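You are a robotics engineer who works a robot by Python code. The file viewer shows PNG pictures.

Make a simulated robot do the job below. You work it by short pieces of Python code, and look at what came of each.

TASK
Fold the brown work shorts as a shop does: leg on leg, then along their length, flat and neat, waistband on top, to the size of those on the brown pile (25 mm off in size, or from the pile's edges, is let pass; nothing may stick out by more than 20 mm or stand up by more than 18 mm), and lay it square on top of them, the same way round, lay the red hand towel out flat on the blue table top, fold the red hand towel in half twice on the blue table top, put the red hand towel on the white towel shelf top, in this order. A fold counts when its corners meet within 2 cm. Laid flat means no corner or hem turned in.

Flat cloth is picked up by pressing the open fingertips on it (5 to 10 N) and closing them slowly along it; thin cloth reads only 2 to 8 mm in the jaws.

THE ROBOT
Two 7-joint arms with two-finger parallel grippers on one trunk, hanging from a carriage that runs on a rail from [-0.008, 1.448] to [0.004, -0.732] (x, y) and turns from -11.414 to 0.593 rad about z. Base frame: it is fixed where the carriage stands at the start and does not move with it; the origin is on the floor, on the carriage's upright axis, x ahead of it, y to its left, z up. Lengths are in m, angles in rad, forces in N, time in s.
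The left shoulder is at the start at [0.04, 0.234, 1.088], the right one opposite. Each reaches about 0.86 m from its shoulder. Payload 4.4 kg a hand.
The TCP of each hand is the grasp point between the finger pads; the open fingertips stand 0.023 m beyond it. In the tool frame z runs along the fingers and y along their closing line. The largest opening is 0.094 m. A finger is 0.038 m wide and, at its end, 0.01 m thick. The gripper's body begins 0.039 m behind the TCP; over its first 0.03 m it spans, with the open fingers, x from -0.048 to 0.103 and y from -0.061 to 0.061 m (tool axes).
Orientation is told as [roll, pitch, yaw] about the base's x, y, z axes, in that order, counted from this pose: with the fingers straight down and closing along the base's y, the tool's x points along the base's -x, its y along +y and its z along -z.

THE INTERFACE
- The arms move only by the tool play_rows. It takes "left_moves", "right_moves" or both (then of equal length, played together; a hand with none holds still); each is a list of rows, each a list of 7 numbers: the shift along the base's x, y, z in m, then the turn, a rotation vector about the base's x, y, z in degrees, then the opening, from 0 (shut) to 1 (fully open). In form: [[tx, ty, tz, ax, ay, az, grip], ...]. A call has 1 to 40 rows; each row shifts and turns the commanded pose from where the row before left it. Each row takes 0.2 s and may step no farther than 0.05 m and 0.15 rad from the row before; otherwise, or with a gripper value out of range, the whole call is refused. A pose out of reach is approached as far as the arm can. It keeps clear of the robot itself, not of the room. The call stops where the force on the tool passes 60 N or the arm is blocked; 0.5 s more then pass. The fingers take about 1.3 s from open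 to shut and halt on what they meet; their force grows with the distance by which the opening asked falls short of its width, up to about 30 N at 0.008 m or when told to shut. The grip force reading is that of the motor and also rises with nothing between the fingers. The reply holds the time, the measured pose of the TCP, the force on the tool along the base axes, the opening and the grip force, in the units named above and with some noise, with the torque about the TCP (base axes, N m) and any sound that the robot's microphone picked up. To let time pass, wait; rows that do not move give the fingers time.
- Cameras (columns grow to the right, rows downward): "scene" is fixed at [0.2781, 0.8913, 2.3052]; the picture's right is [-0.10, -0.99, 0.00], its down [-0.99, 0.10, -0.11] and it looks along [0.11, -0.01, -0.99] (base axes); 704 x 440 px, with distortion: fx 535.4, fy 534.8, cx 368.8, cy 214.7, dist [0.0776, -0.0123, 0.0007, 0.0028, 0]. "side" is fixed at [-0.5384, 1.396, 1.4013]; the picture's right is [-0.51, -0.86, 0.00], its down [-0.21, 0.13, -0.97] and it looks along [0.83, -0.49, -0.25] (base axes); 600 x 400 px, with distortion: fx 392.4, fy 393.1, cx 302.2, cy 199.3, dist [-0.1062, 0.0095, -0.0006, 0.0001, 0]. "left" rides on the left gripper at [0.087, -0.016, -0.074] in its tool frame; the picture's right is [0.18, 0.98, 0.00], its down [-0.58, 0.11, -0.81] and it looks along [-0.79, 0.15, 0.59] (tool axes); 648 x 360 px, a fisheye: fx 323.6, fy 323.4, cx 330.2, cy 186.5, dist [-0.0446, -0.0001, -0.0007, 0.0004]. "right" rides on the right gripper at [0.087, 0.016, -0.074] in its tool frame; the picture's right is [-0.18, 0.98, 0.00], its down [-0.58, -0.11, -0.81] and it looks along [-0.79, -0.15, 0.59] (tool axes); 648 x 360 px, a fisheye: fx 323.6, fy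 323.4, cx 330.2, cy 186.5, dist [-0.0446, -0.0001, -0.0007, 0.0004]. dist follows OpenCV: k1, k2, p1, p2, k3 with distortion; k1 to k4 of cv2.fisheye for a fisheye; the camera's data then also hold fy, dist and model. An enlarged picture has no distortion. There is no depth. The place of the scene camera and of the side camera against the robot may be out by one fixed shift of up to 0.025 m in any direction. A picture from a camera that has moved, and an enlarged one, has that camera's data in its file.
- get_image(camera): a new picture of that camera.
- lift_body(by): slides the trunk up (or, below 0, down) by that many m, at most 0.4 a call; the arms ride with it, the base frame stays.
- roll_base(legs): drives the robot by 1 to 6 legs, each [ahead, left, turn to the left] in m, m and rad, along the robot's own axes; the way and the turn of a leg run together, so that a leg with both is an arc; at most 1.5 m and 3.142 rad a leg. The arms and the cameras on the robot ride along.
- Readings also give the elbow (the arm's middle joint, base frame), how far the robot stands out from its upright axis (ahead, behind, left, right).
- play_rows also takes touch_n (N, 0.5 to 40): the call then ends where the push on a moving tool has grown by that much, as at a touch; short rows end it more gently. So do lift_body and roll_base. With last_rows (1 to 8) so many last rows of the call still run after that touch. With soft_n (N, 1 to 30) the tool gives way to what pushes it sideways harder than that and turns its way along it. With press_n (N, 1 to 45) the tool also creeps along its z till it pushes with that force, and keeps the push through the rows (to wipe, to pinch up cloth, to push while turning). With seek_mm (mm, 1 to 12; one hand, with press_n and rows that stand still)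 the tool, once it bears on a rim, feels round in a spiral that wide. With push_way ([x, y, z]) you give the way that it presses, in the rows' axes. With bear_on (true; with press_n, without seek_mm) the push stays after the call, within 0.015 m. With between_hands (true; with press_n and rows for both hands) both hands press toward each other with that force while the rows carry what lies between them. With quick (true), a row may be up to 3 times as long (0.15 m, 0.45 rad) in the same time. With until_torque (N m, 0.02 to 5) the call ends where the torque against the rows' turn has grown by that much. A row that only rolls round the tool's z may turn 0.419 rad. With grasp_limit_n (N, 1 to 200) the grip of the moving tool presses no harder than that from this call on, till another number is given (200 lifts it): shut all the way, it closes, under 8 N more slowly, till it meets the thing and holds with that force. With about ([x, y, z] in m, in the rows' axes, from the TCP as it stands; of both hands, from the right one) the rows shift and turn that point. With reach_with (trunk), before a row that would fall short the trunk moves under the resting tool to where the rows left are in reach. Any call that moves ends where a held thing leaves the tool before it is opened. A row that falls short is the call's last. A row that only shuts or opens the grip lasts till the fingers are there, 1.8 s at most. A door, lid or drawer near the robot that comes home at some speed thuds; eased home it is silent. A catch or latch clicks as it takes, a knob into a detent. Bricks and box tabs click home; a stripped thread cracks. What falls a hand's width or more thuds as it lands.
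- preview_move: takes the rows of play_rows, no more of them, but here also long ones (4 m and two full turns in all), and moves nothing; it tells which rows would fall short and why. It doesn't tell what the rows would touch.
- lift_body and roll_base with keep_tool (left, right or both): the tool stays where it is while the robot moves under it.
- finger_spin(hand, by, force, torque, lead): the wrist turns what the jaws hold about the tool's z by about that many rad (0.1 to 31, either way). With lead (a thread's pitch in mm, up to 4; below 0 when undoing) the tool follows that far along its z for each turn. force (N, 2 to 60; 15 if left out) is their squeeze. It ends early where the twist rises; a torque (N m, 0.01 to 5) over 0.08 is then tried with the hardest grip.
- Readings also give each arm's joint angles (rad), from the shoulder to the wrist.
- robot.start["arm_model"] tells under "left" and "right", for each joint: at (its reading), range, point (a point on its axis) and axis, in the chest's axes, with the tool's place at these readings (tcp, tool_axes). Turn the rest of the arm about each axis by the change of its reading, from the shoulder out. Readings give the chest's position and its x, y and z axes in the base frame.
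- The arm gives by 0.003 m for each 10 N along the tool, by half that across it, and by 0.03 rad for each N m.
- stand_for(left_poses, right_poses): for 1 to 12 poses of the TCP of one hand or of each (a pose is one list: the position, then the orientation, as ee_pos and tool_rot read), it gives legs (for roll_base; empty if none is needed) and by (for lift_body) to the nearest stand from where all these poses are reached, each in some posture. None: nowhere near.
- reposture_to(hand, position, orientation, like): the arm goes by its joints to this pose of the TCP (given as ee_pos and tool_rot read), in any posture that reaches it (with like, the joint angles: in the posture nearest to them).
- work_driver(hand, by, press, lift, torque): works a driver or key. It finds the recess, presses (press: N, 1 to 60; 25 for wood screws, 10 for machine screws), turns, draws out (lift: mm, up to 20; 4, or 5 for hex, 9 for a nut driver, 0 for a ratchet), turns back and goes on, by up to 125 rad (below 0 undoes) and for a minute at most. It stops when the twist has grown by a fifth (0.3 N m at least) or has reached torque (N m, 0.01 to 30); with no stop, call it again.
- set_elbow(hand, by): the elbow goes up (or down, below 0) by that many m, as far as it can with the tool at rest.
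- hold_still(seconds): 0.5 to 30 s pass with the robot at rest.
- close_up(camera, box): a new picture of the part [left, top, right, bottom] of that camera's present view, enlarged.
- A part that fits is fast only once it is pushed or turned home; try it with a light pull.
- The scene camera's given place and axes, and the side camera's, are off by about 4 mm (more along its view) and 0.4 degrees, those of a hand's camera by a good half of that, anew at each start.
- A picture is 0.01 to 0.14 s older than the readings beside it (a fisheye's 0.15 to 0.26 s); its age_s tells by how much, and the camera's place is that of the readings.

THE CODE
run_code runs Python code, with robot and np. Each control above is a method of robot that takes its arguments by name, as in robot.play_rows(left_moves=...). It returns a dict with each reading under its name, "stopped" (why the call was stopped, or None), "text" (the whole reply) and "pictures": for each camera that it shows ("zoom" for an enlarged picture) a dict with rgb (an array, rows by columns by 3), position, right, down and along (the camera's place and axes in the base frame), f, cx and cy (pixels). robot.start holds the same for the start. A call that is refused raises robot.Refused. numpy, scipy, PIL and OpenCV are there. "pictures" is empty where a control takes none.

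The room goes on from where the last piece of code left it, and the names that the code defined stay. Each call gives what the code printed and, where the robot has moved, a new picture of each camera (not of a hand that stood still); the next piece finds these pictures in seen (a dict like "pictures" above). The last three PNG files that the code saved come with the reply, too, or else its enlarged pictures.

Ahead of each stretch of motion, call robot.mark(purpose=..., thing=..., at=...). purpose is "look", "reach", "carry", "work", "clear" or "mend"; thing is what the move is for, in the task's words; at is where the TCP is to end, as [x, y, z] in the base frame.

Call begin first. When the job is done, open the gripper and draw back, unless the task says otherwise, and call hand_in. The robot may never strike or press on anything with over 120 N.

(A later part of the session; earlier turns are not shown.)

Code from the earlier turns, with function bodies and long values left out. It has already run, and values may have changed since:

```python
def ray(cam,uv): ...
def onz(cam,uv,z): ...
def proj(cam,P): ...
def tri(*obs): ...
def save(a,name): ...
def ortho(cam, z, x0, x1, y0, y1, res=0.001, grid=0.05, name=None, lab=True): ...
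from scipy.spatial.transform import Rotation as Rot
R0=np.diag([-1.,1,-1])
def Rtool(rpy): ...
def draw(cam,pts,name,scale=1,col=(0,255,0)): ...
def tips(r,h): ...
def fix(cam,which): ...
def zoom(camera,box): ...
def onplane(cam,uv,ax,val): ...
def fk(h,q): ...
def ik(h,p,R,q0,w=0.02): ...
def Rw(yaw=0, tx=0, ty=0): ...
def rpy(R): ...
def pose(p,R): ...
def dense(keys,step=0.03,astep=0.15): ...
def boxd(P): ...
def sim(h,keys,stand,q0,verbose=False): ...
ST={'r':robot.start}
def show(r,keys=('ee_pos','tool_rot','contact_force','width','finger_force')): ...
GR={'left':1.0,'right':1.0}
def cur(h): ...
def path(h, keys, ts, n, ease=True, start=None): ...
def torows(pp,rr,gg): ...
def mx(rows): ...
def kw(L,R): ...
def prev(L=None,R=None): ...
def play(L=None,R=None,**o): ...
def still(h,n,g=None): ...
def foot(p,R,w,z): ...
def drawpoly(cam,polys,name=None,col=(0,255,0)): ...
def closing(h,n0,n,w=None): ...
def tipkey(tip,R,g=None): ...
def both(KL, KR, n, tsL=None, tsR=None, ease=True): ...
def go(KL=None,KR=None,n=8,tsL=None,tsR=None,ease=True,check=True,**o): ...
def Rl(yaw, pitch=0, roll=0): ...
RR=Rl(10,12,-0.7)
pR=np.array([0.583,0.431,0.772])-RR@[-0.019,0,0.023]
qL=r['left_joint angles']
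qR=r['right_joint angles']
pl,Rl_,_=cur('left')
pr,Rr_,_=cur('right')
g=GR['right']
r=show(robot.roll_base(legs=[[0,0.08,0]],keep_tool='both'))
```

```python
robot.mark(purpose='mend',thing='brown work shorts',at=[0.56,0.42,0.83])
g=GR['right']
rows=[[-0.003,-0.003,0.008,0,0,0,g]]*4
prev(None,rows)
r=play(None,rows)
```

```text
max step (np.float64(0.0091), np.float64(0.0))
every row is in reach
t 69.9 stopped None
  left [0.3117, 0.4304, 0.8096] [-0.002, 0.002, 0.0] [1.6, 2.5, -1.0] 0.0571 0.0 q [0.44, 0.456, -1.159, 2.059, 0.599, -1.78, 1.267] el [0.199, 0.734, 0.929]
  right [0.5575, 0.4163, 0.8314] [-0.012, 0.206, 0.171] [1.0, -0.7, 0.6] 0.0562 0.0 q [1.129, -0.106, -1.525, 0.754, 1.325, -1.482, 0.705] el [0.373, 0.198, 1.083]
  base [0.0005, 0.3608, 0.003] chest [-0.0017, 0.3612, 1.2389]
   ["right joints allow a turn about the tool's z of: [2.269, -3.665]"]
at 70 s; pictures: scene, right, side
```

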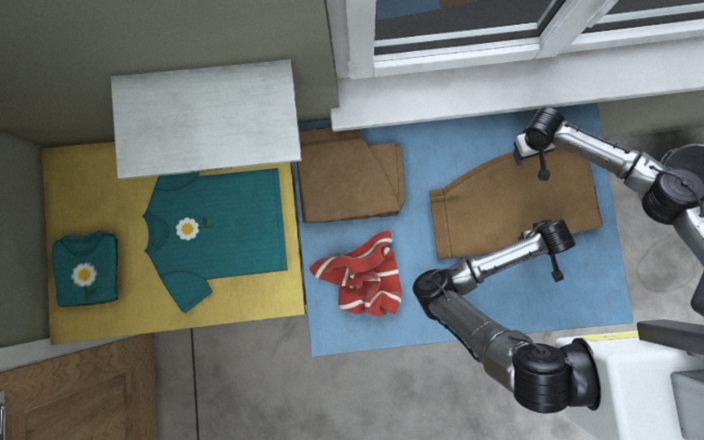

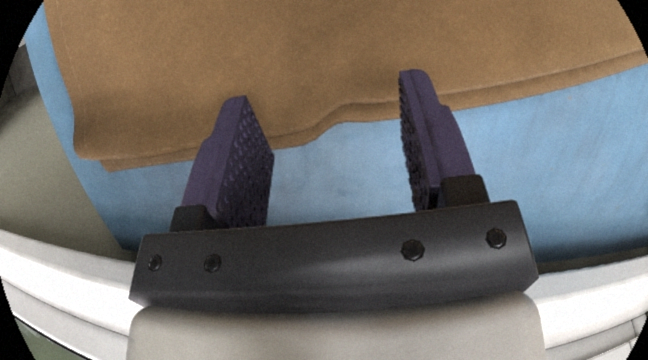

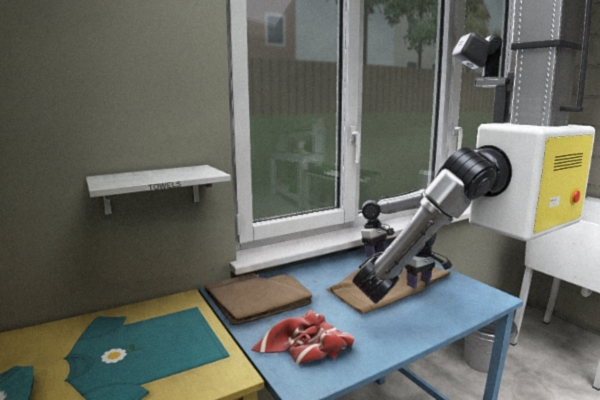

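```python
robot.mark(purpose='reach',thing='brown work shorts',at=[0.569,0.429,0.79])
r=show(robot.roll_base(legs=[[0,0.08,0]],keep_tool='both'))
if r['robot x, y, heading'][1]>0.42:
    pR2=pR+[0.0015,0,-0.005]
    r=go([([0.313,0.43,0.804],Rw(0),0.056),([0.313,0.43,0.793],Rw(0),0.056)],[(pR2+[0,0,0.012],RR,0.056),(pR2,RR,0.056)],6,[0.6,1])
    robot.mark(purpose='work',thing='brown work shorts',at=[0.569,0.429,0.789])
    r=play(closing('left',5,9),closing('right',5,9),press_n=10)
    ZLh=zoom('left',[180,0,500,220]);ZRh=zoom('right',[160,0,480,220])
    save(np.hstack([ZLh['rgb'],ZRh['rgb']]),'c.png')
    Zs_=zoom('side',[325,225,465,320]);save(Zs_['rgb'],'b.png')
```

```text
t 72.5 stopped None
  left [0.3111, 0.4278, 0.8095] [-0.002, 0.002, 0.0] [2.3, 1.2, 0.2] 0.0571 0.1 q [0.468, 0.243, -1.206, 1.92, 0.545, -1.831, 1.314] el [0.214, 0.735, 0.913]
  right [0.5574, 0.4139, 0.8311] [-0.012, 0.208, 0.171] [0.0, -0.6, 1.1] 0.0562 0.1 q [1.129, 0.122, -1.531, 1.005, 1.333, -1.489, 0.726] el [0.377, 0.19, 1.079]
  base [-0.0014, 0.4368, 0.005] chest [-0.0028, 0.4386, 1.2387]
t 74.1 stopped None
  left [0.3129, 0.4298, 0.7933] [-0.002, 0.002, 0.0] [0.0, 2.5, 2.4] 0.0542 0.1 q [0.457, 0.25, -1.213, 1.883, 0.529, -1.787, 1.297] el [0.21, 0.737, 0.911]
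  right [0.5706, 0.4287, 0.7932] [-0.012, 0.208, 0.171] [0.7, -1.6, 1.2] 0.0562 0.0 q [1.087, -0.009, -1.531, 0.737, 1.314, -1.424, 0.597] el [0.369, 0.239, 1.066]
  base [-0.0014, 0.4369, 0.005] chest [-0.0028, 0.4386, 1.2387]
   ["left joints allow a turn about the tool's z of: [5.236, -2.443]", "right joints allow a turn about the tool's z of: [2.443, -3.491]"]
t 80.1 stopped None
  left [0.3153, 0.4285, 0.7883] [-0.004, -0.005, 0.004] [-1.3, 3.1, 11.5] 0.011 28.4 q [0.452, 0.248, -1.215, 1.869, 0.517, -1.772, 1.292] el [0.208, 0.737, 0.91]
  right [0.5713, 0.4281, 0.788] [-0.014, 0.202, 0.171] [-0.5, -3.0, 8.4] 0.0085 30.2 q [1.077, -0.014, -1.525, 0.723, 1.3, -1.415, 0.59] el [0.367, 0.241, 1.063]
  base [-0.0014, 0.4369, 0.005] chest [-0.0019, 0.4383, 1.2387]
   ["left joints allow a turn about the tool's z of: [5.236, -2.443]", "right joints allow a turn about the tool's z of: [2.443, -3.491]"]
at 80 s; pictures: scene, right, left, side, c.png, b.png
```

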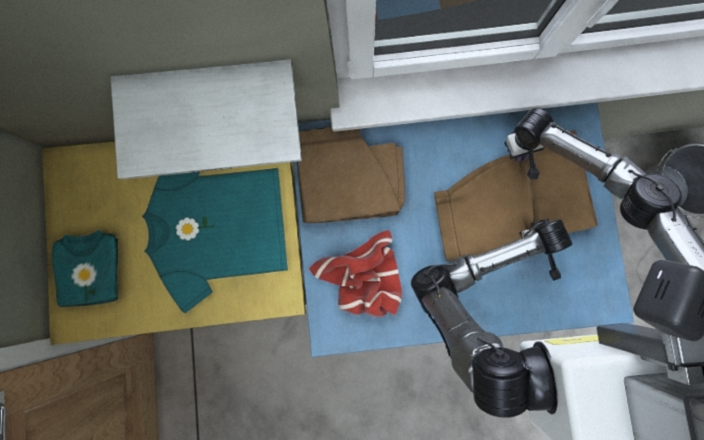

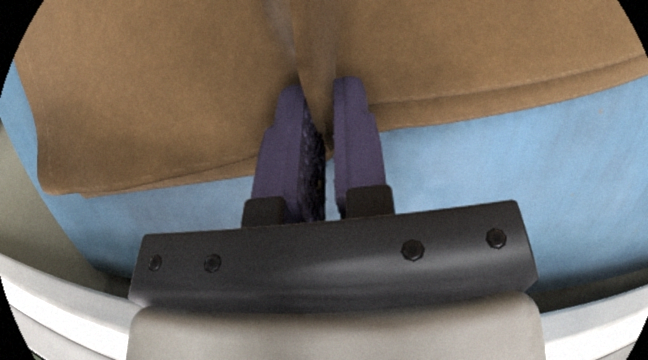

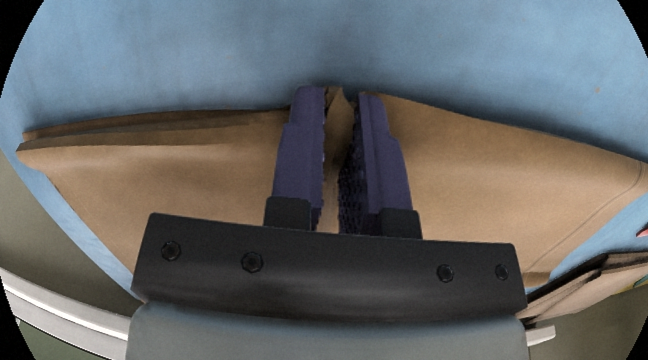

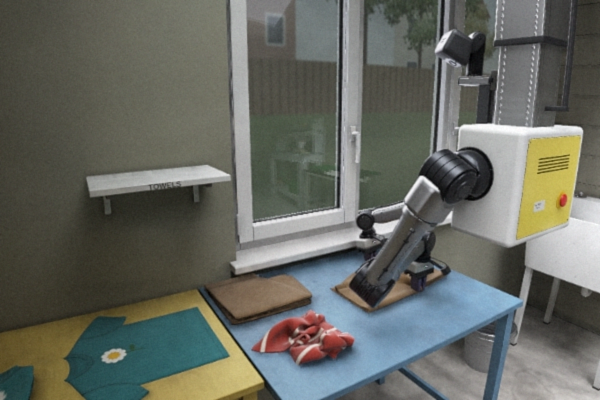

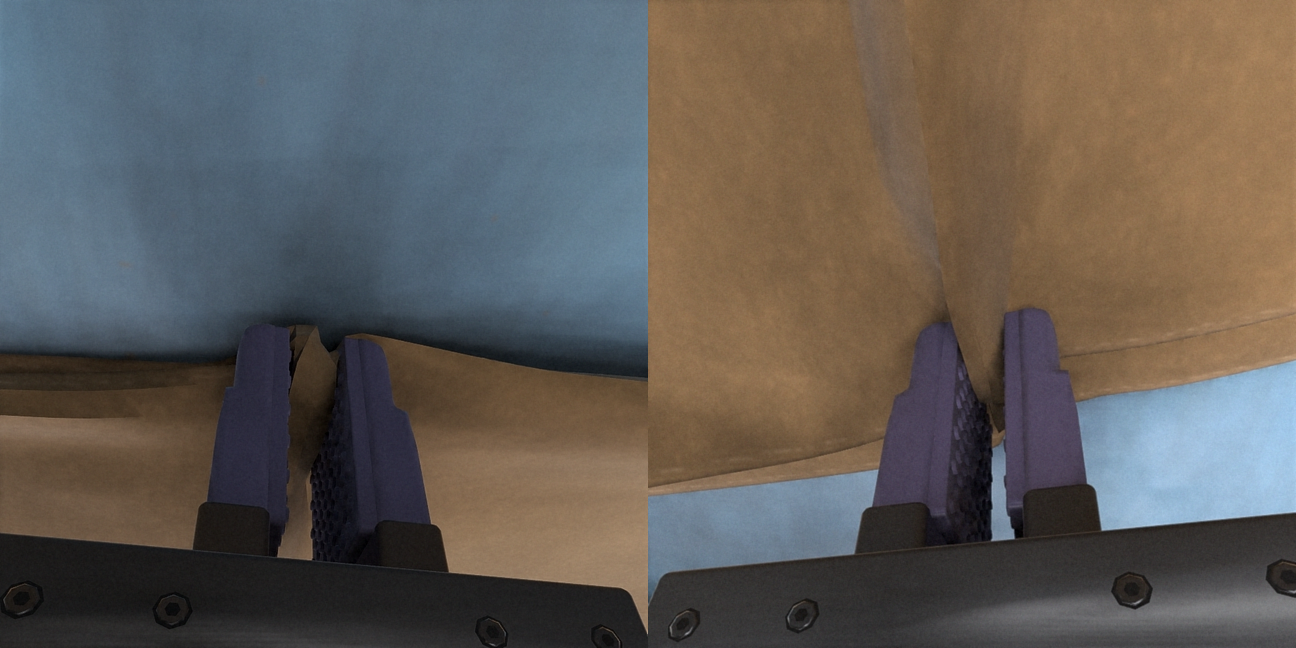

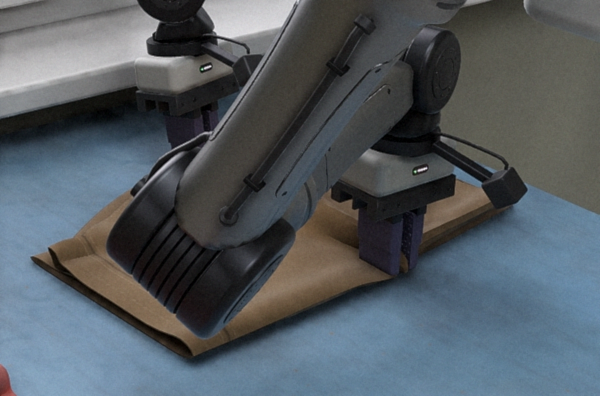

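```python
robot.mark(purpose='work',thing='brown work shorts',at=[0.315,0.429,0.87])
r=go([([0.315,0.429,0.875],Rw(0))],[([0.571,0.428,0.875],Rl(5,11))],9)
ZLh=zoom('left',[130,0,550,260]);ZRh=zoom('right',[110,0,530,260])
save(np.hstack([ZLh['rgb'],ZRh['rgb']]),'c.png')
Zs_=zoom('side',[325,215,465,320]);save(Zs_['rgb'],'b.png')
Z=zoom('scene',[410,95,650,335]);save(Z['rgb'],'a.png')
```

```text
t 82.4 stopped None
  left [0.313, 0.4304, 0.8702] [0.002, 0.007, -0.005] [1.7, 0.3, -1.8] 0.0095 23.6 q [0.637, 0.264, -1.267, 2.04, 0.737, -1.911, 1.475] el [0.264, 0.742, 0.946]
  right [0.5687, 0.4283, 0.8701] [-0.003, 0.197, 0.094] [-1.0, 0.1, -0.1] 0.0083 29.2 q [1.164, 0.106, -1.464, 1.018, 1.335, -1.548, 0.812] el [0.383, 0.195, 1.092]
  base [-0.0014, 0.4369, 0.005] chest [-0.003, 0.4386, 1.2378]
   ["left joints allow a turn about the tool's z of: [5.061, -1.571]", "right joints allow a turn about the tool's z of: [2.269, -3.84]"]
at 82 s; pictures: scene, right, left, side, c.png, b.png, a.png
```

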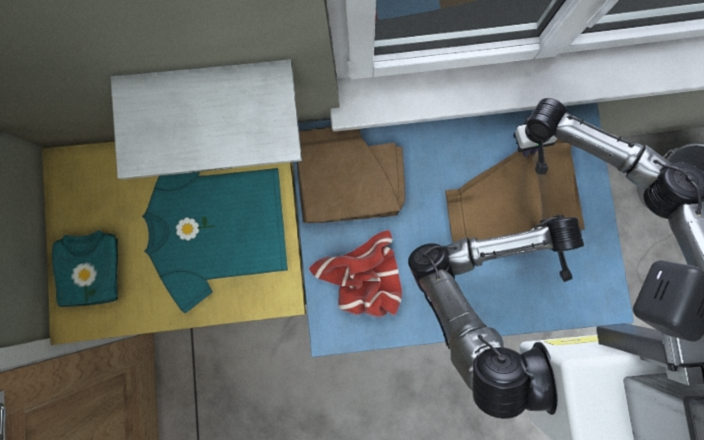

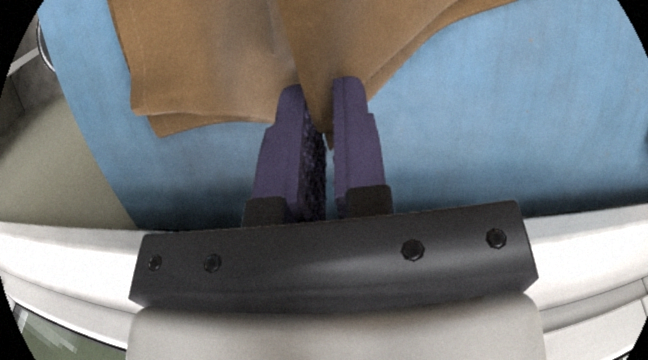

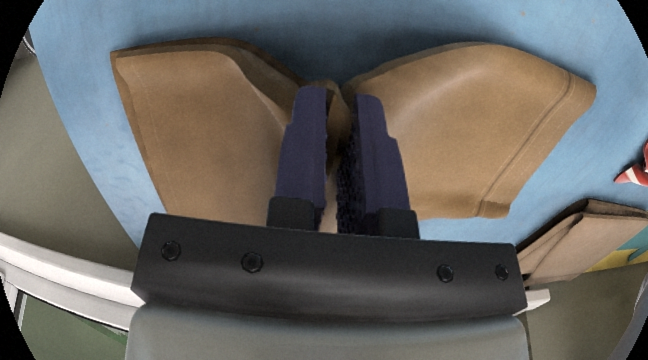

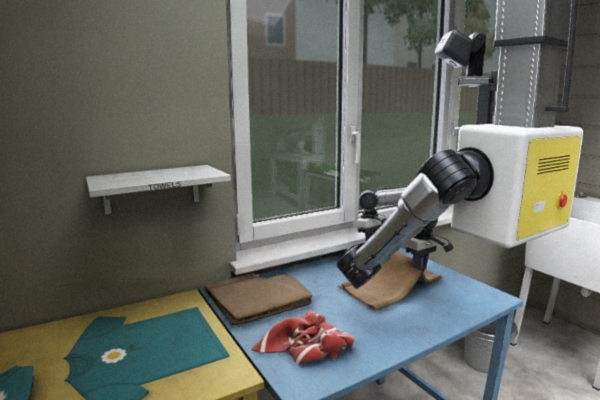

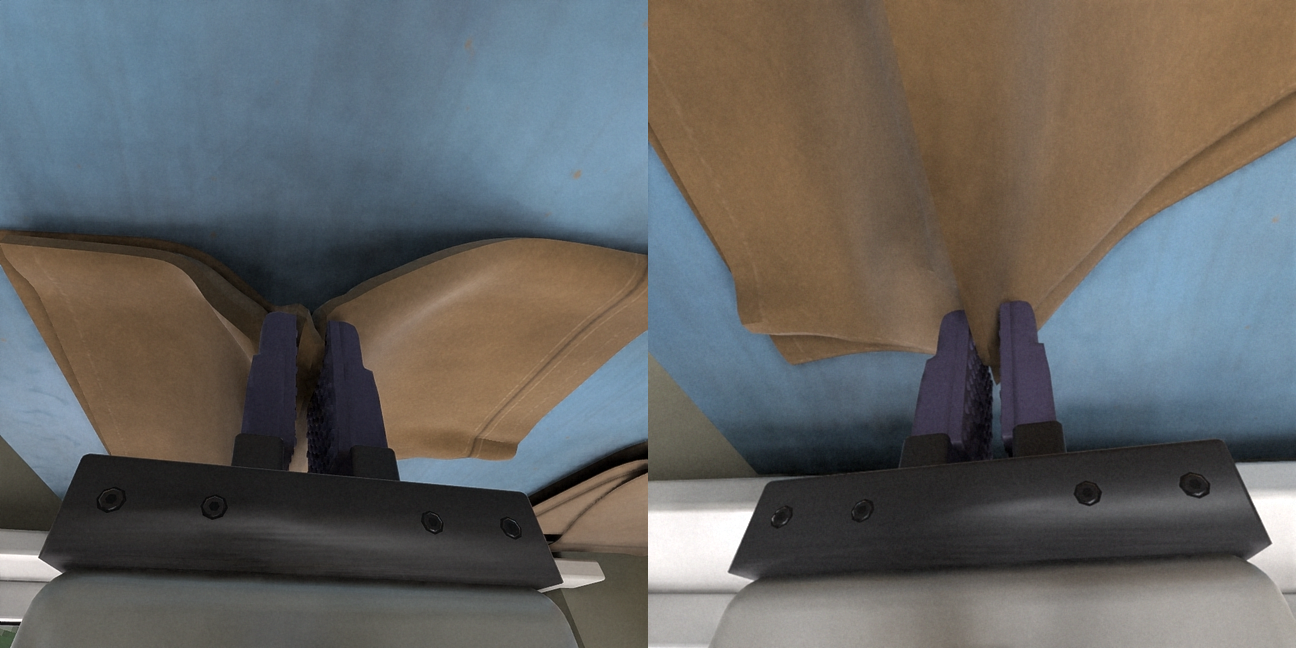

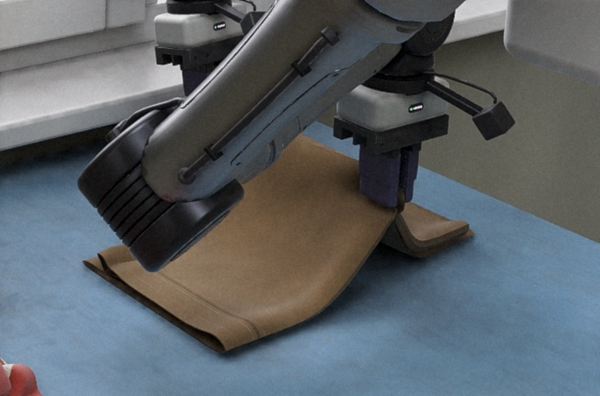

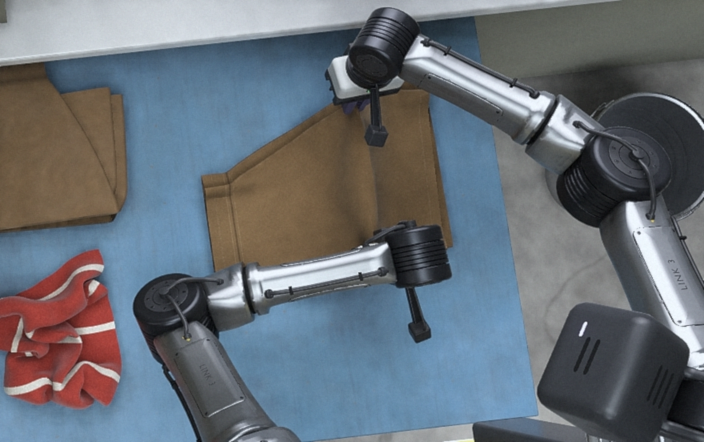

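```python
pl,Rl0,_=cur('left');pr,Rr0,_=cur('right')
HALF=0.1285
RrRel=Rl(4,10)
def pair(c,psi,th=0,roll=0):
    # c: middle between the TCPs; psi: turn about z; th: tilt about the fold line (fingers towards the waistband side)
    Q=Rot.from_euler('z',psi,degrees=True).as_matrix()@Rot.from_euler('x',th,degrees=True).as_matrix()
    c=np.array(c,float)
    return (c+Q@[-HALF,0,0],Q@R0),(c+Q@[HALF,0,0],Q@RrRel)
print(pair([0,0,0],-90,60)[0][1][:,2],pair([0,0,0],-90,60)[0][0])
def pairkeys(lst):
    ks=[pair(*a) for a in lst];return [k[0] for k in ks],[k[1] for k in ks]
lst=[([0.442,0.43,0.96],0),([0.442,0.435,1.05],-6),([0.435,0.44,1.09],-25),([0.43,0.44,1.10],-47),([0.425,0.44,1.10],-69),([0.42,0.44,1.10],-90)]
KL,KR=pairkeys(lst)
L,R=both(KL,KR,30,[0.2,0.4,0.56,0.71,0.86,1])
t=prev(L,R)
r=ST['r'];st=(0.4386,0,1.2378)
print(sim('left',[(pl,Rl0)]+KL,st,r['left_joint angles']),sim('right',[(pr,Rr0)]+KR,st,r['right_joint angles']))
```

```text
[ 0.866  0.    -0.5  ] [-0.      0.1285  0.    ]
max step (np.float64(0.019), np.float64(0.105)) (np.float64(0.0188), np.float64(0.105))
every row is in reach
(array([0.   , 0.   , 0.181, 0.   , 0.946]), array([ 1.228 ,  0.6095, -1.0862,  2.1346,  1.4743, -1.9542, -0.1331])) (array([0.   , 0.   , 0.268, 0.104, 1.091]), array([ 1.2824,  0.7055, -1.1556,  2.149 ,  1.5494, -1.7073,  2.8983]))
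at 82 s; pictures: scene, side
```

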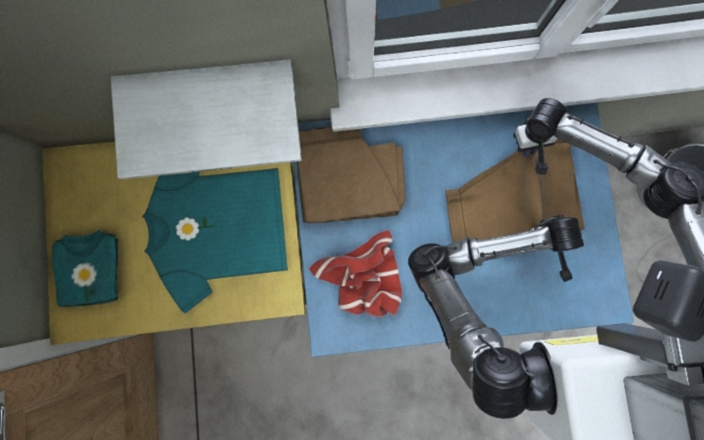

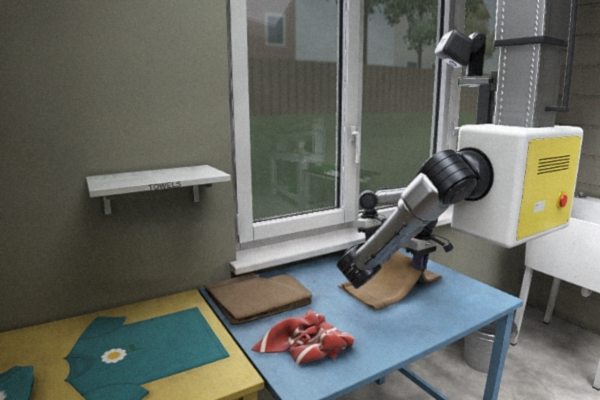

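```python
qL1=sim('left',[(pl,Rl0)]+KL,st,r['left_joint angles'])[1];qR1=sim('right',[(pr,Rr0)]+KR,st,r['right_joint angles'])[1]
yc=0.915
lay=[([0.42,yc,1.10],-90,0),([0.48,yc,1.09],-90,45),([0.56,yc,1.08],-90,80),([0.65,yc,1.07],-90,85),([0.56,yc,0.95],-90,70),([0.45,yc,0.81],-90,45)]
KL2,KR2=pairkeys(lay)
for st2 in [(0.915,0,1.238),(0.915,0,1.15),(1.05,-0.3,1.238),(0.8,0,1.238),(1.0,0,1.238)]:
    print(st2,*sim('left',KL2,st2,qL1),'\n    ',*sim('right',KR2,st2,qR1))
_=sim('right',KR2,(0.915,0,1.238),qR1,True)
```

```text
(0.915, 0, 1.238) [0.    0.    0.229 0.053 1.014] [ 0.7943  0.6466 -1.619   1.9607 -0.0207 -1.3141  0.0436] 
     [0.    0.    0.232 0.    1.005] [ 0.6852  0.7135 -1.4756  1.9735 -0.0143 -1.0825  3.002 ]
(0.915, 0, 1.15) [0.    0.    0.209 0.    0.972] [ 0.9586  0.6914 -1.617   2.1638  0.1444 -1.4676  0.0208] 
     [0.    0.    0.211 0.    0.964] [ 0.8722  0.7693 -1.5104  2.1778  0.1548 -1.2418  3.0015]
(1.05, -0.3, 1.238) [0.    0.    0.221 0.033 1.031] [ 0.9308  0.5422 -1.8132  1.9555  0.0826 -1.598   0.412 ] 
     [0.    0.    0.265 0.271 1.   ] [ 0.6685  0.6811 -1.2988  1.7903  0.2889 -0.7633  2.4795]
(0.8, 0, 1.238) [0.    0.    0.246 0.104 1.027] [ 0.5501  0.9122 -1.3087  2.0073 -0.0294 -1.0742 -0.1454] 
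     [0.043 0.514 0.21  0.    0.967] [ 0.696   0.4192 -1.4916  1.8454 -0.0332 -1.2483  3.002 ]
(1.0, 0, 1.238) [0.    0.    0.231 0.045 1.022] [ 0.9394  0.4088 -1.7957  1.8567  0.0626 -1.4256  0.1973] 
     [0.    0.    0.249 0.074 1.029] [ 0.5801  0.908  -1.3404  1.9985  0.0183 -0.904   2.9185]
[0.42  0.786 1.1  ] q [ 1.28  0.71 -1.15  2.15  1.55 -1.71  2.9 ] el [0.33 0.46 1.16] e 0.000 0.000 cl 0.278
[0.43  0.786 1.098] q [ 1.28  0.72 -1.17  2.19  1.42 -1.67  2.89] el [0.33 0.46 1.16] e 0.000 0.000 cl 0.270
[0.44  0.786 1.097] q [ 1.28  0.73 -1.18  2.22  1.29 -1.64  2.88] el [0.33 0.45 1.16] e 0.000 0.000 cl 0.262
[0.45  0.786 1.095] q [ 1.27  0.74 -1.2   2.26  1.15 -1.6   2.87] el [0.33 0.45 1.16] e 0.000 0.000 cl 0.253
[0.46  0.786 1.093] q [ 1.25  0.75 -1.22  2.28  0.99 -1.57  2.87] el [0.32 0.45 1.16] e 0.000 0.000 cl 0.246
[0.47  0.786 1.092] q [ 1.23  0.76 -1.25  2.31  0.83 -1.53  2.87] el [0.32 0.44 1.15] e 0.000 0.000 cl 0.239
[0.48  0.786 1.09 ] q [ 1.21  0.77 -1.28  2.32  0.67 -1.49  2.88] el [0.31 0.44 1.14] e 0.000 0.000 cl 0.234
[0.496 0.786 1.088] q [ 1.19  0.77 -1.3   2.31  0.51 -1.44  2.87] el [0.31 0.44 1.14] e 0.000 0.000 cl 0.236
[0.512 0.786 1.086] q [ 1.16  0.77 -1.33  2.28  0.34 -1.38  2.88] el [0.31 0.44 1.13] e 0.000 0.000 cl 0.239
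[0.528 0.787 1.084] q [ 1.13  0.77 -1.35  2.25  0.18 -1.32  2.89] el [0.31 0.44 1.12] e 0.000 0.000 cl 0.244
[0.544 0.787 1.082] q [ 1.1   0.76 -1.36  2.2   0.01 -1.25  2.91] el [0.3  0.44 1.11] e 0.000 0.000 cl 0.250
[0.56  0.787 1.08 ] q [ 1.06  0.75 -1.37  2.14 -0.16 -1.19  2.95] el [0.3  0.45 1.1 ] e 0.000 0.000 cl 0.257
[0.582 0.787 1.078] q [ 1.07  0.73 -1.37  2.06 -0.19 -1.13  2.96] el [0.31 0.45 1.1 ] e 0.000 0.000 cl 0.270
[0.605 0.787 1.075] q [ 1.07  0.71 -1.36  1.98 -0.21 -1.07  2.98] el [0.31 0.46 1.1 ] e 0.000 0.000 cl 0.283
[0.628 0.787 1.072] q [ 1.08  0.68 -1.36  1.9  -0.24 -1.01  2.99] el [0.32 0.47 1.1 ] e 0.000 0.000 cl 0.293
[0.65  0.787 1.07 ] q [ 1.08  0.65 -1.34  1.81 -0.27 -0.95  3.  ] el [0.32 0.48 1.09] e 0.000 0.000 cl 0.301
[0.635 0.787 1.05 ] q [ 1.05  0.66 -1.35  1.85 -0.25 -0.97  3.  ] el [0.32 0.47 1.09] e 0.000 0.000 cl 0.294
[0.62  0.787 1.03 ] q [ 1.01  0.67 -1.36  1.88 -0.24 -0.99  3.  ] el [0.31 0.47 1.08] e 0.000 0.000 cl 0.287
[0.605 0.787 1.01 ] q [ 0.98  0.68 -1.37  1.9  -0.24 -1.01  3.  ] el [0.3  0.47 1.07] e 0.000 0.000 cl 0.280
[0.59  0.787 0.99 ] q [ 0.94  0.69 -1.38  1.93 -0.23 -1.03  3.  ] el [0.29 0.47 1.06] e 0.000 0.000 cl 0.274
[0.575 0.787 0.97 ] q [ 0.91  0.7  -1.38  1.94 -0.23 -1.04  3.  ] el [0.29 0.46 1.05] e 0.000 0.000 cl 0.266
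[0.56  0.787 0.95 ] q [ 0.87  0.7  -1.39  1.96 -0.22 -1.05  3.  ] el [0.28 0.46 1.04] e 0.000 0.000 cl 0.259
[0.542 0.787 0.927] q [ 0.84  0.71 -1.4   1.98 -0.19 -1.07  3.  ] el [0.27 0.46 1.04] e 0.000 0.000 cl 0.252
[0.523 0.787 0.903] q [ 0.81  0.71 -1.42  1.99 -0.15 -1.08  3.  ] el [0.26 0.46 1.03] e 0.000 0.000 cl 0.246
[0.505 0.786 0.88 ] q [ 0.78  0.72 -1.43  1.99 -0.12 -1.09  3.  ] el [0.26 0.46 1.03] e 0.000 0.000 cl 0.241
[0.487 0.786 0.857] q [ 0.75  0.72 -1.45  1.99 -0.08 -1.09  3.  ] el [0.25 0.46 1.02] e 0.000 0.000 cl 0.237
[0.468 0.786 0.833] q [ 0.72  0.72 -1.46  1.99 -0.05 -1.09  3.  ] el [0.24 0.46 1.01] e 0.000 0.000 cl 0.234
[0.45  0.786 0.81 ] q [ 0.69  0.71 -1.48  1.97 -0.01 -1.08  3.  ] el [0.23 0.46 1.  ] e 0.000 0.000 cl 0.232
at 82 s; pictures: none, as the robot has not moved
```

```python
lst=[([0.442,0.43,0.96],0),([0.442,0.435,1.05],-6),([0.437,0.44,1.09],-24),([0.433,0.44,1.10],-43),([0.43,0.44,1.10],-61),([0.428,0.44,1.10],-78.5)]
KL,KR=pairkeys(lst)
robot.mark(purpose='carry',thing='brown work shorts',at=[0.40,0.566,1.10])
r=go(KL,KR,28,[0.2,0.4,0.56,0.71,0.86,1])
Zs_=zoom('side',[300,150,500,310]);save(Zs_['rgb'],'b.png')
```

```text
t 88.5 stopped None
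  left [0.4024, 0.5659, 1.1001] [0.0, 0.0, -1.37] [-1.2, -3.8, 0.9] 0.0088 20.9 q [1.461, 0.677, -1.365, 2.18, 1.578, -1.731, 0.126] el [0.347, 0.884, 1.21]
  right [0.4529, 0.3142, 1.0992] [0.004, 0.18, -1.305] [1.4, 2.4, 0.2] 0.0065 23.2 q [1.381, 0.688, -1.272, 2.005, 1.602, -1.637, 2.606] el [0.342, -0.011, 1.189]
  base [-0.0014, 0.4369, 0.005] chest [-0.003, 0.4386, 1.238]
   ["left joints allow a turn about the tool's z of: [2.967, -2.793]", "right joints allow a turn about the tool's z of: [0.349, -5.585]"]
at 88 s; pictures: scene, right, left, side, b.png
```

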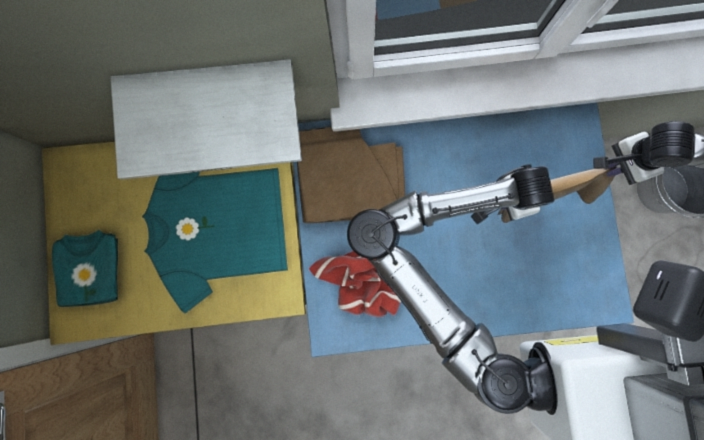

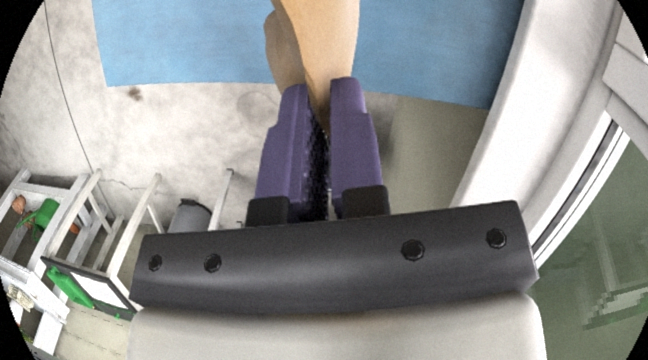

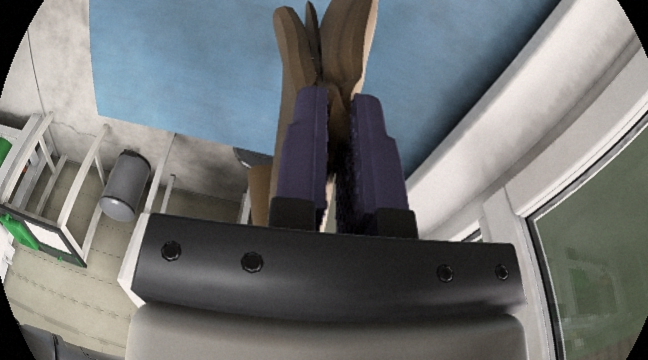

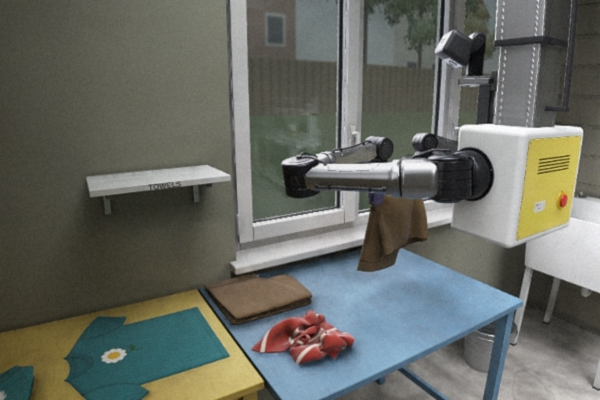

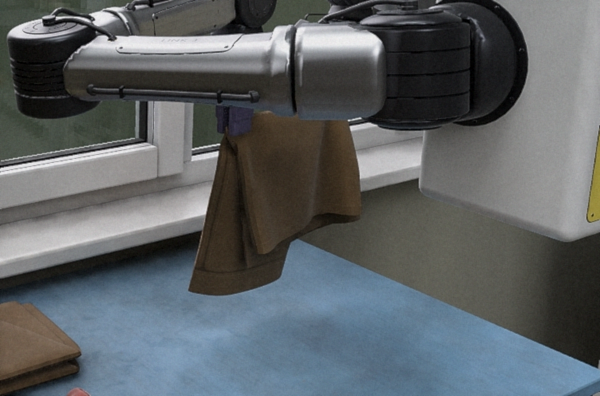

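```python
Zs_=zoom('side',[345,185,445,280]);save(np.clip(Zs_['rgb']*1.8,0,255),'a.png')
ZRh=zoom('right',[220,0,420,160]);save(ZRh['rgb'],'b.png')
Z=zoom('scene',[540,140,660,220]);save(Z['rgb'],'c.png')
```

```text
at 90 s; pictures: a.png, b.png, c.png
```

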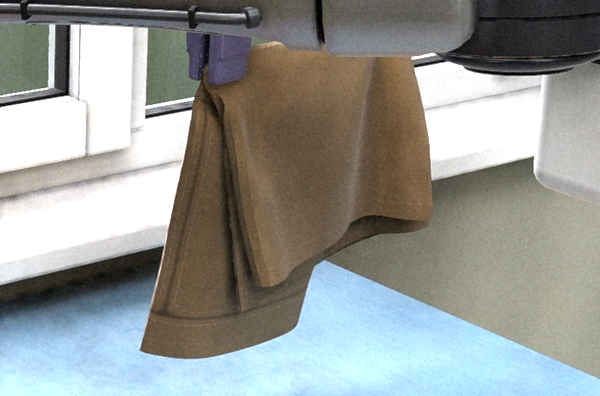

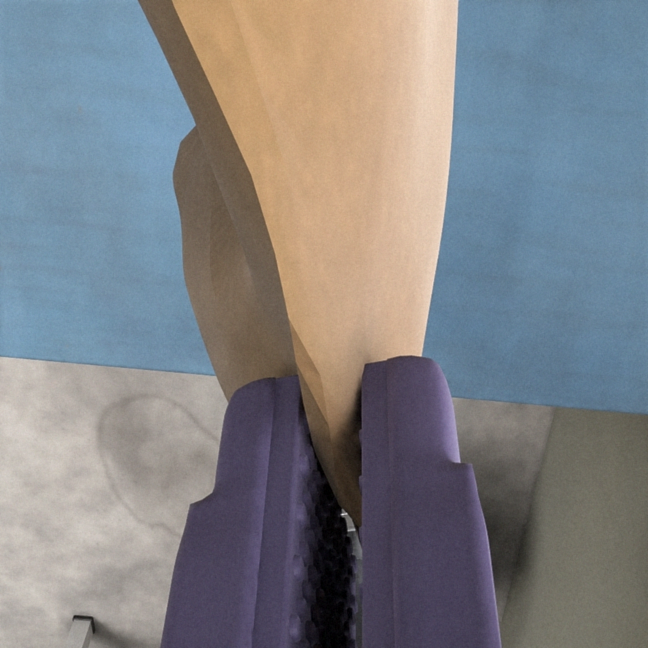

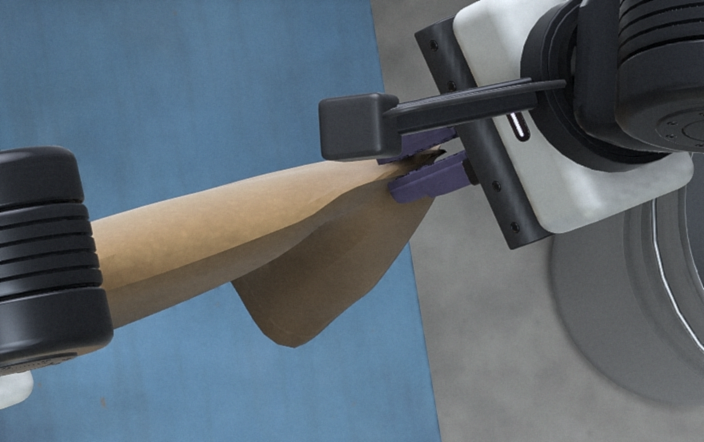

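```python
robot.mark(purpose='carry',thing='brown work shorts',at=[0.42,1.045,1.10])
d=0.542;tn=-0.155;a=0.005+tn/2
r=show(robot.roll_base(legs=[[d*np.sin(a)-0.003,d*np.cos(a),tn]]))
Zs_=zoom('side',[190,150,400,330]);save(np.clip(Zs_['rgb']*1.4,0,255),'a.png')
```

```text
t 93.4 stopped None
  left [0.4145, 1.046, 1.0996] [0.0, 0.0, -1.525] [-1.5, -2.6, 0.7] 0.007 16.7 q [1.459, 0.677, -1.367, 2.182, 1.576, -1.731, 0.127] el [0.41, 1.37, 1.21]
  right [0.4256, 0.7898, 1.0998] [0.002, 0.18, -1.461] [1.1, 1.4, 0.4] 0.0065 23.6 q [1.382, 0.688, -1.272, 2.004, 1.604, -1.637, 2.604] el [0.265, 0.488, 1.189]
  base [-0.0078, 0.9851, -0.157] chest [-0.0055, 0.9839, 1.238]
at 93 s; pictures: scene, right, left, side, a.png
```

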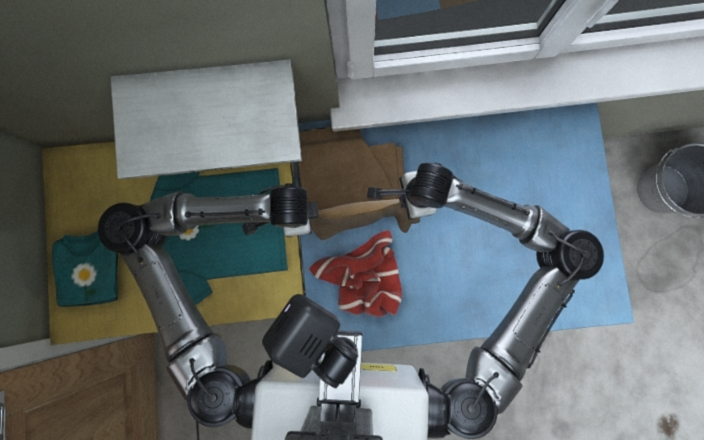

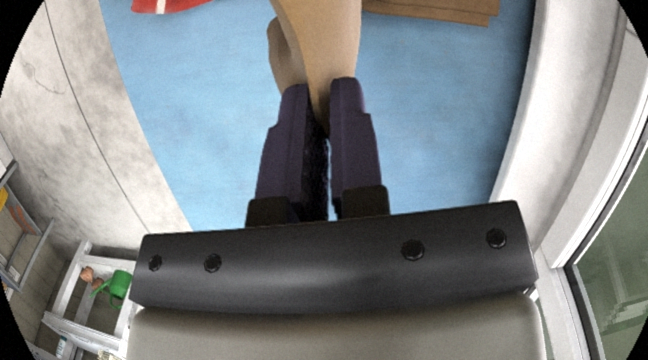

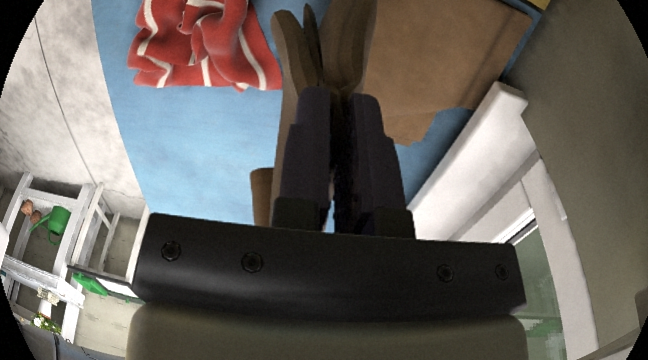

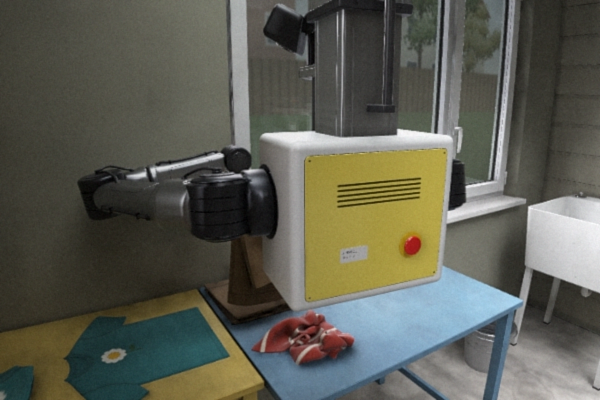

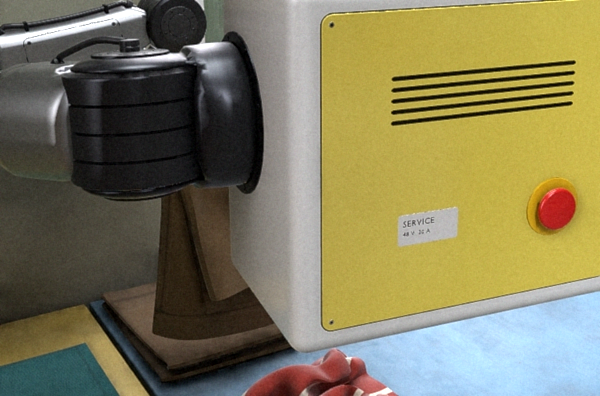

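```python
RrRel=Rl(3,3)
yc=0.917
lst=[([0.455,yc,1.10],-89,35),([0.51,yc,1.092],-90,68),([0.56,yc,1.08],-90,80)]
KL,KR=pairkeys(lst)
robot.mark(purpose='carry',thing='brown work shorts',at=[0.56,1.045,1.08])
r=go(KL,KR,15,[0.38,0.75,1])
Zs_=zoom('side',[170,170,350,340]);save(np.clip(Zs_['rgb']*1.5,0,255),'a.png')
Z=zoom('scene',[270,100,450,260]);save(Z['rgb'],'b.png')
```

```text
t 96.9 stopped None
  left [0.5592, 1.0459, 1.0805] [1.393, 0.0, -1.574] [-0.8, -5.0, -0.1] 0.0067 15.3 q [1.457, 0.651, -1.848, 2.152, -0.068, -1.651, 0.255] el [0.412, 1.362, 1.193]
  right [0.5589, 0.7909, 1.0799] [1.388, -0.047, -1.503] [0.1, 0.7, 1.4] 0.0056 20.9 q [0.817, 0.588, -1.023, 2.032, -0.136, -1.075, 2.627] el [0.215, 0.525, 1.026]
  base [-0.0078, 0.9856, -0.157] chest [-0.0057, 0.9853, 1.2374]
   ["left joints allow a turn about the tool's z of: [3.84, -4.189]", "right joints allow a turn about the tool's z of: [1.571, -6.283]"]
at 97 s; pictures: scene, right, left, side, a.png, b.png
```

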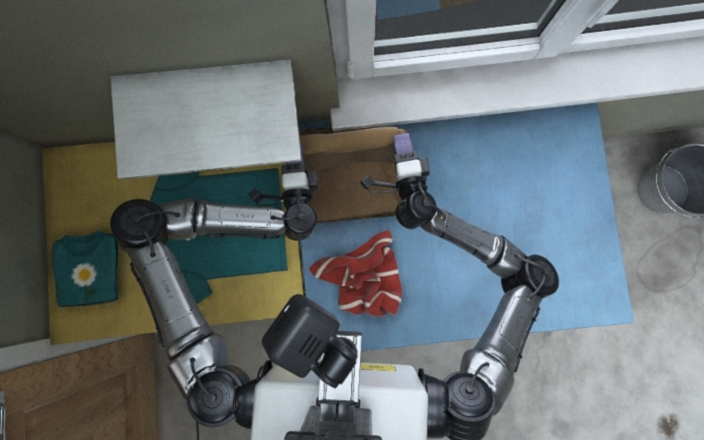

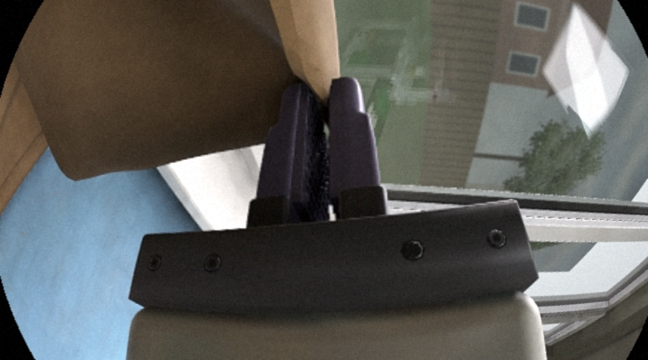

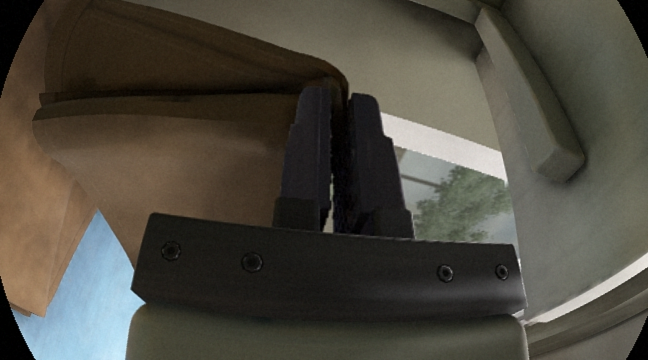

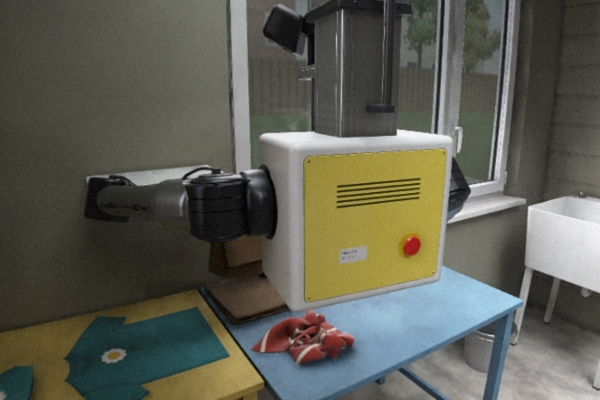

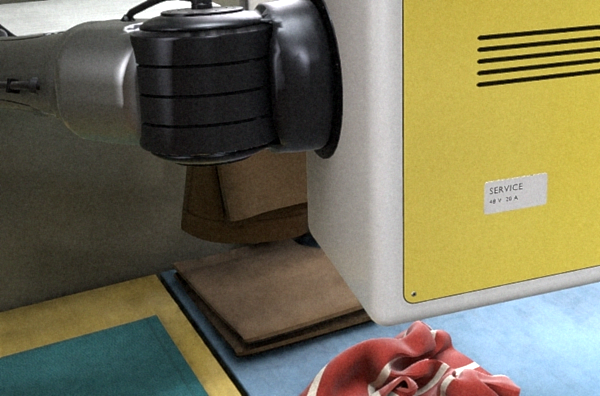

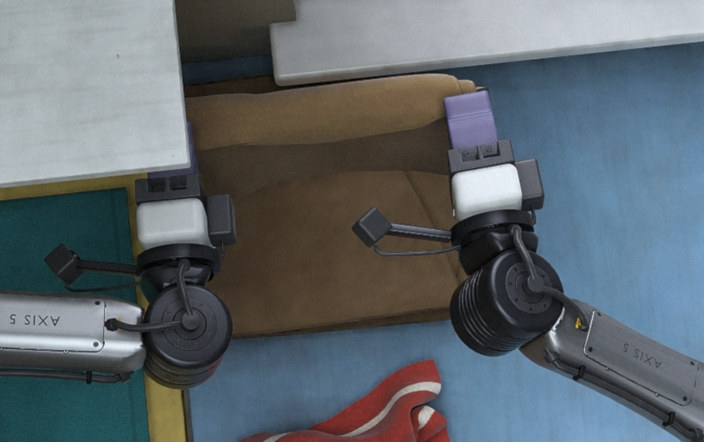

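```python
ZLh=zoom('left',[0,0,260,260]);save(np.clip(ZLh['rgb']*2.0,0,255),'a.png')
ZRh=zoom('right',[0,0,260,260]);save(np.clip(ZRh['rgb']*1.6,0,255),'b.png')
Zs2=zoom('side',[195,230,285,300]);save(np.clip(Zs2['rgb']*1.8,0,255),'c.png')
```

```text
at 99 s; pictures: a.png, b.png, c.png
```

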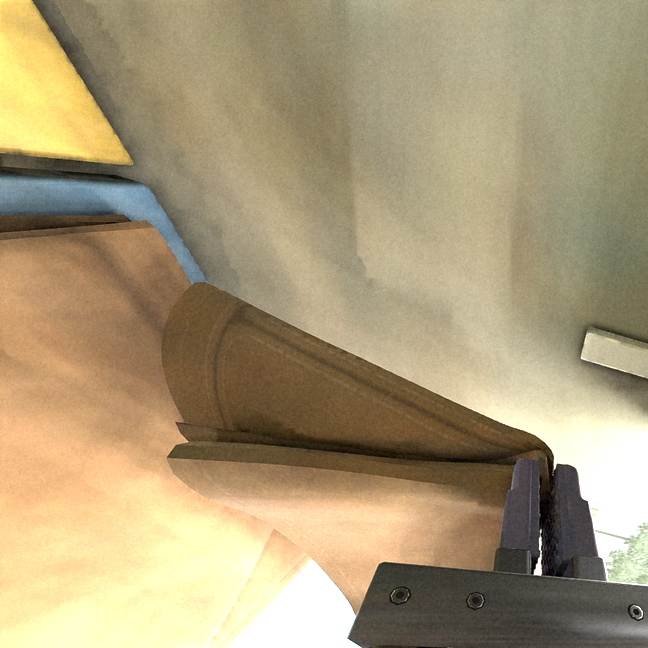

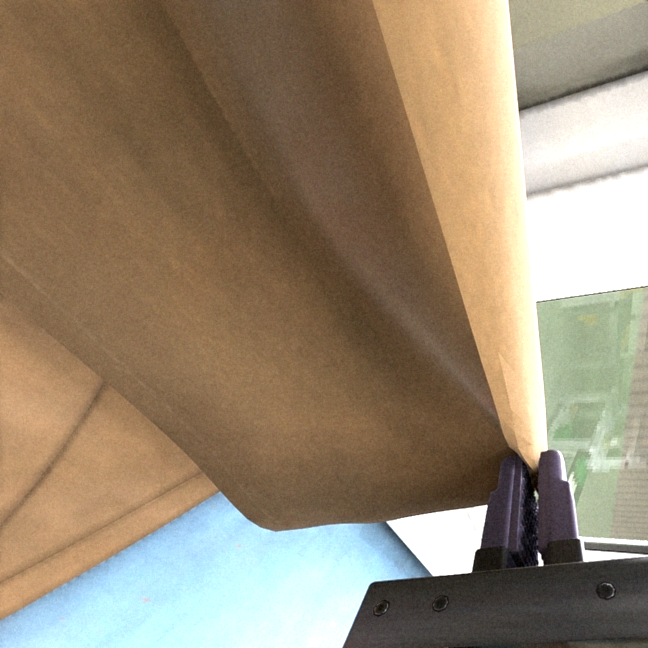

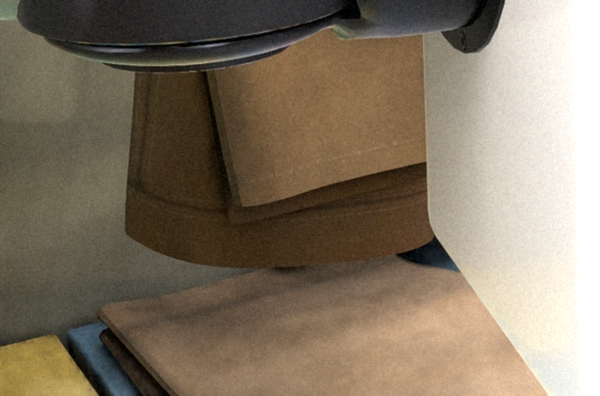

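```python
print('waist straight corner',tri((ZLh,(203,283)),(Zs2,(125,231))))
print('hem inner outer-leg',tri((ZLh,(167,458)),(Zs2,(241,207))))
print('hem inner inner-leg',tri((ZLh,(176,423)),(Zs2,(231,222))))
print('pile waist L',tri((ZLh,(149,222)),(Zs2,(97,312))))
print('waist mid on z .838',onz(Zs2,(280,267),0.838),onz(Zs2,(432,238),0.845))
print('hem outer',onz(ZRh,(275,530),0.90),onz(ZRh,(275,530),0.89))
print('bracket',onplane(ZLh,(585,345),1,1.08))
```

```text
waist straight corner (array([0.6649, 1.0617, 0.8458]), [0.0007, 0.0007])
hem inner outer-leg (array([0.5596, 1.0226, 0.8941]), [0.001, 0.001])
hem inner inner-leg (array([0.5837, 1.0218, 0.8745]), [0.0001, 0.0001])
pile waist L (array([0.7097, 1.0708, 0.7748]), [0.0015, 0.0015])
waist mid on z .838 [0.5858 0.9923 0.838 ] [0.5627 0.9038 0.845 ]
hem outer [0.5549 0.7741 0.9   ] [0.5584 0.7692 0.89  ]
bracket [0.6902 1.08   1.0839]
at 99 s; pictures: none, as the robot has not moved
```

```python
yc=0.921
lst=[([0.625,yc,1.068],-90,85),([0.652,yc,1.05],-90,85),([0.65,yc,1.022],-90,85)]
KL,KR=pairkeys(lst)
robot.mark(purpose='carry',thing='brown work shorts',at=[0.65,1.05,1.022])
r=go(KL,KR,11,[0.45,0.75,1])
def looks():
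    global ZLh,ZRh,Zs2,Zsc
    ZLh=zoom('left',[0,0,330,280]);ZRh=zoom('right',[0,0,330,280]);Zs2=zoom('side',[185,235,305,330]);Zsc=zoom('scene',[280,110,430,240])
    save(np.hstack([np.clip(ZLh['rgb']*1.6,0,255),np.clip(ZRh['rgb']*1.3,0,255)]),'a.png');save(np.clip(Zs2['rgb']*1.6,0,255),'b.png');save(Zsc['rgb'],'c.png')
looks()
```

```text
t 101.7 stopped None
  left [0.6503, 1.0486, 1.0217] [1.489, 0.0, -1.573] [-0.8, -4.3, 0.2] 0.0067 14.8 q [1.384, 0.581, -1.908, 1.773, -0.239, -1.405, 0.384] el [0.416, 1.339, 1.167]
  right [0.651, 0.793, 1.0218] [1.485, -0.045, -1.511] [2.0, 2.3, 2.4] 0.0056 20.7 q [0.693, 0.349, -0.834, 1.599, -0.358, -0.693, 2.566] el [0.224, 0.604, 0.975]
  base [-0.0078, 0.9856, -0.157] chest [-0.0056, 0.9851, 1.2382]
   ["left joints allow a turn about the tool's z of: [3.84, -4.189]", "right joints allow a turn about the tool's z of: [1.571, -6.283]"]
at 102 s; pictures: scene, right, left, side, a.png, b.png, c.png
```

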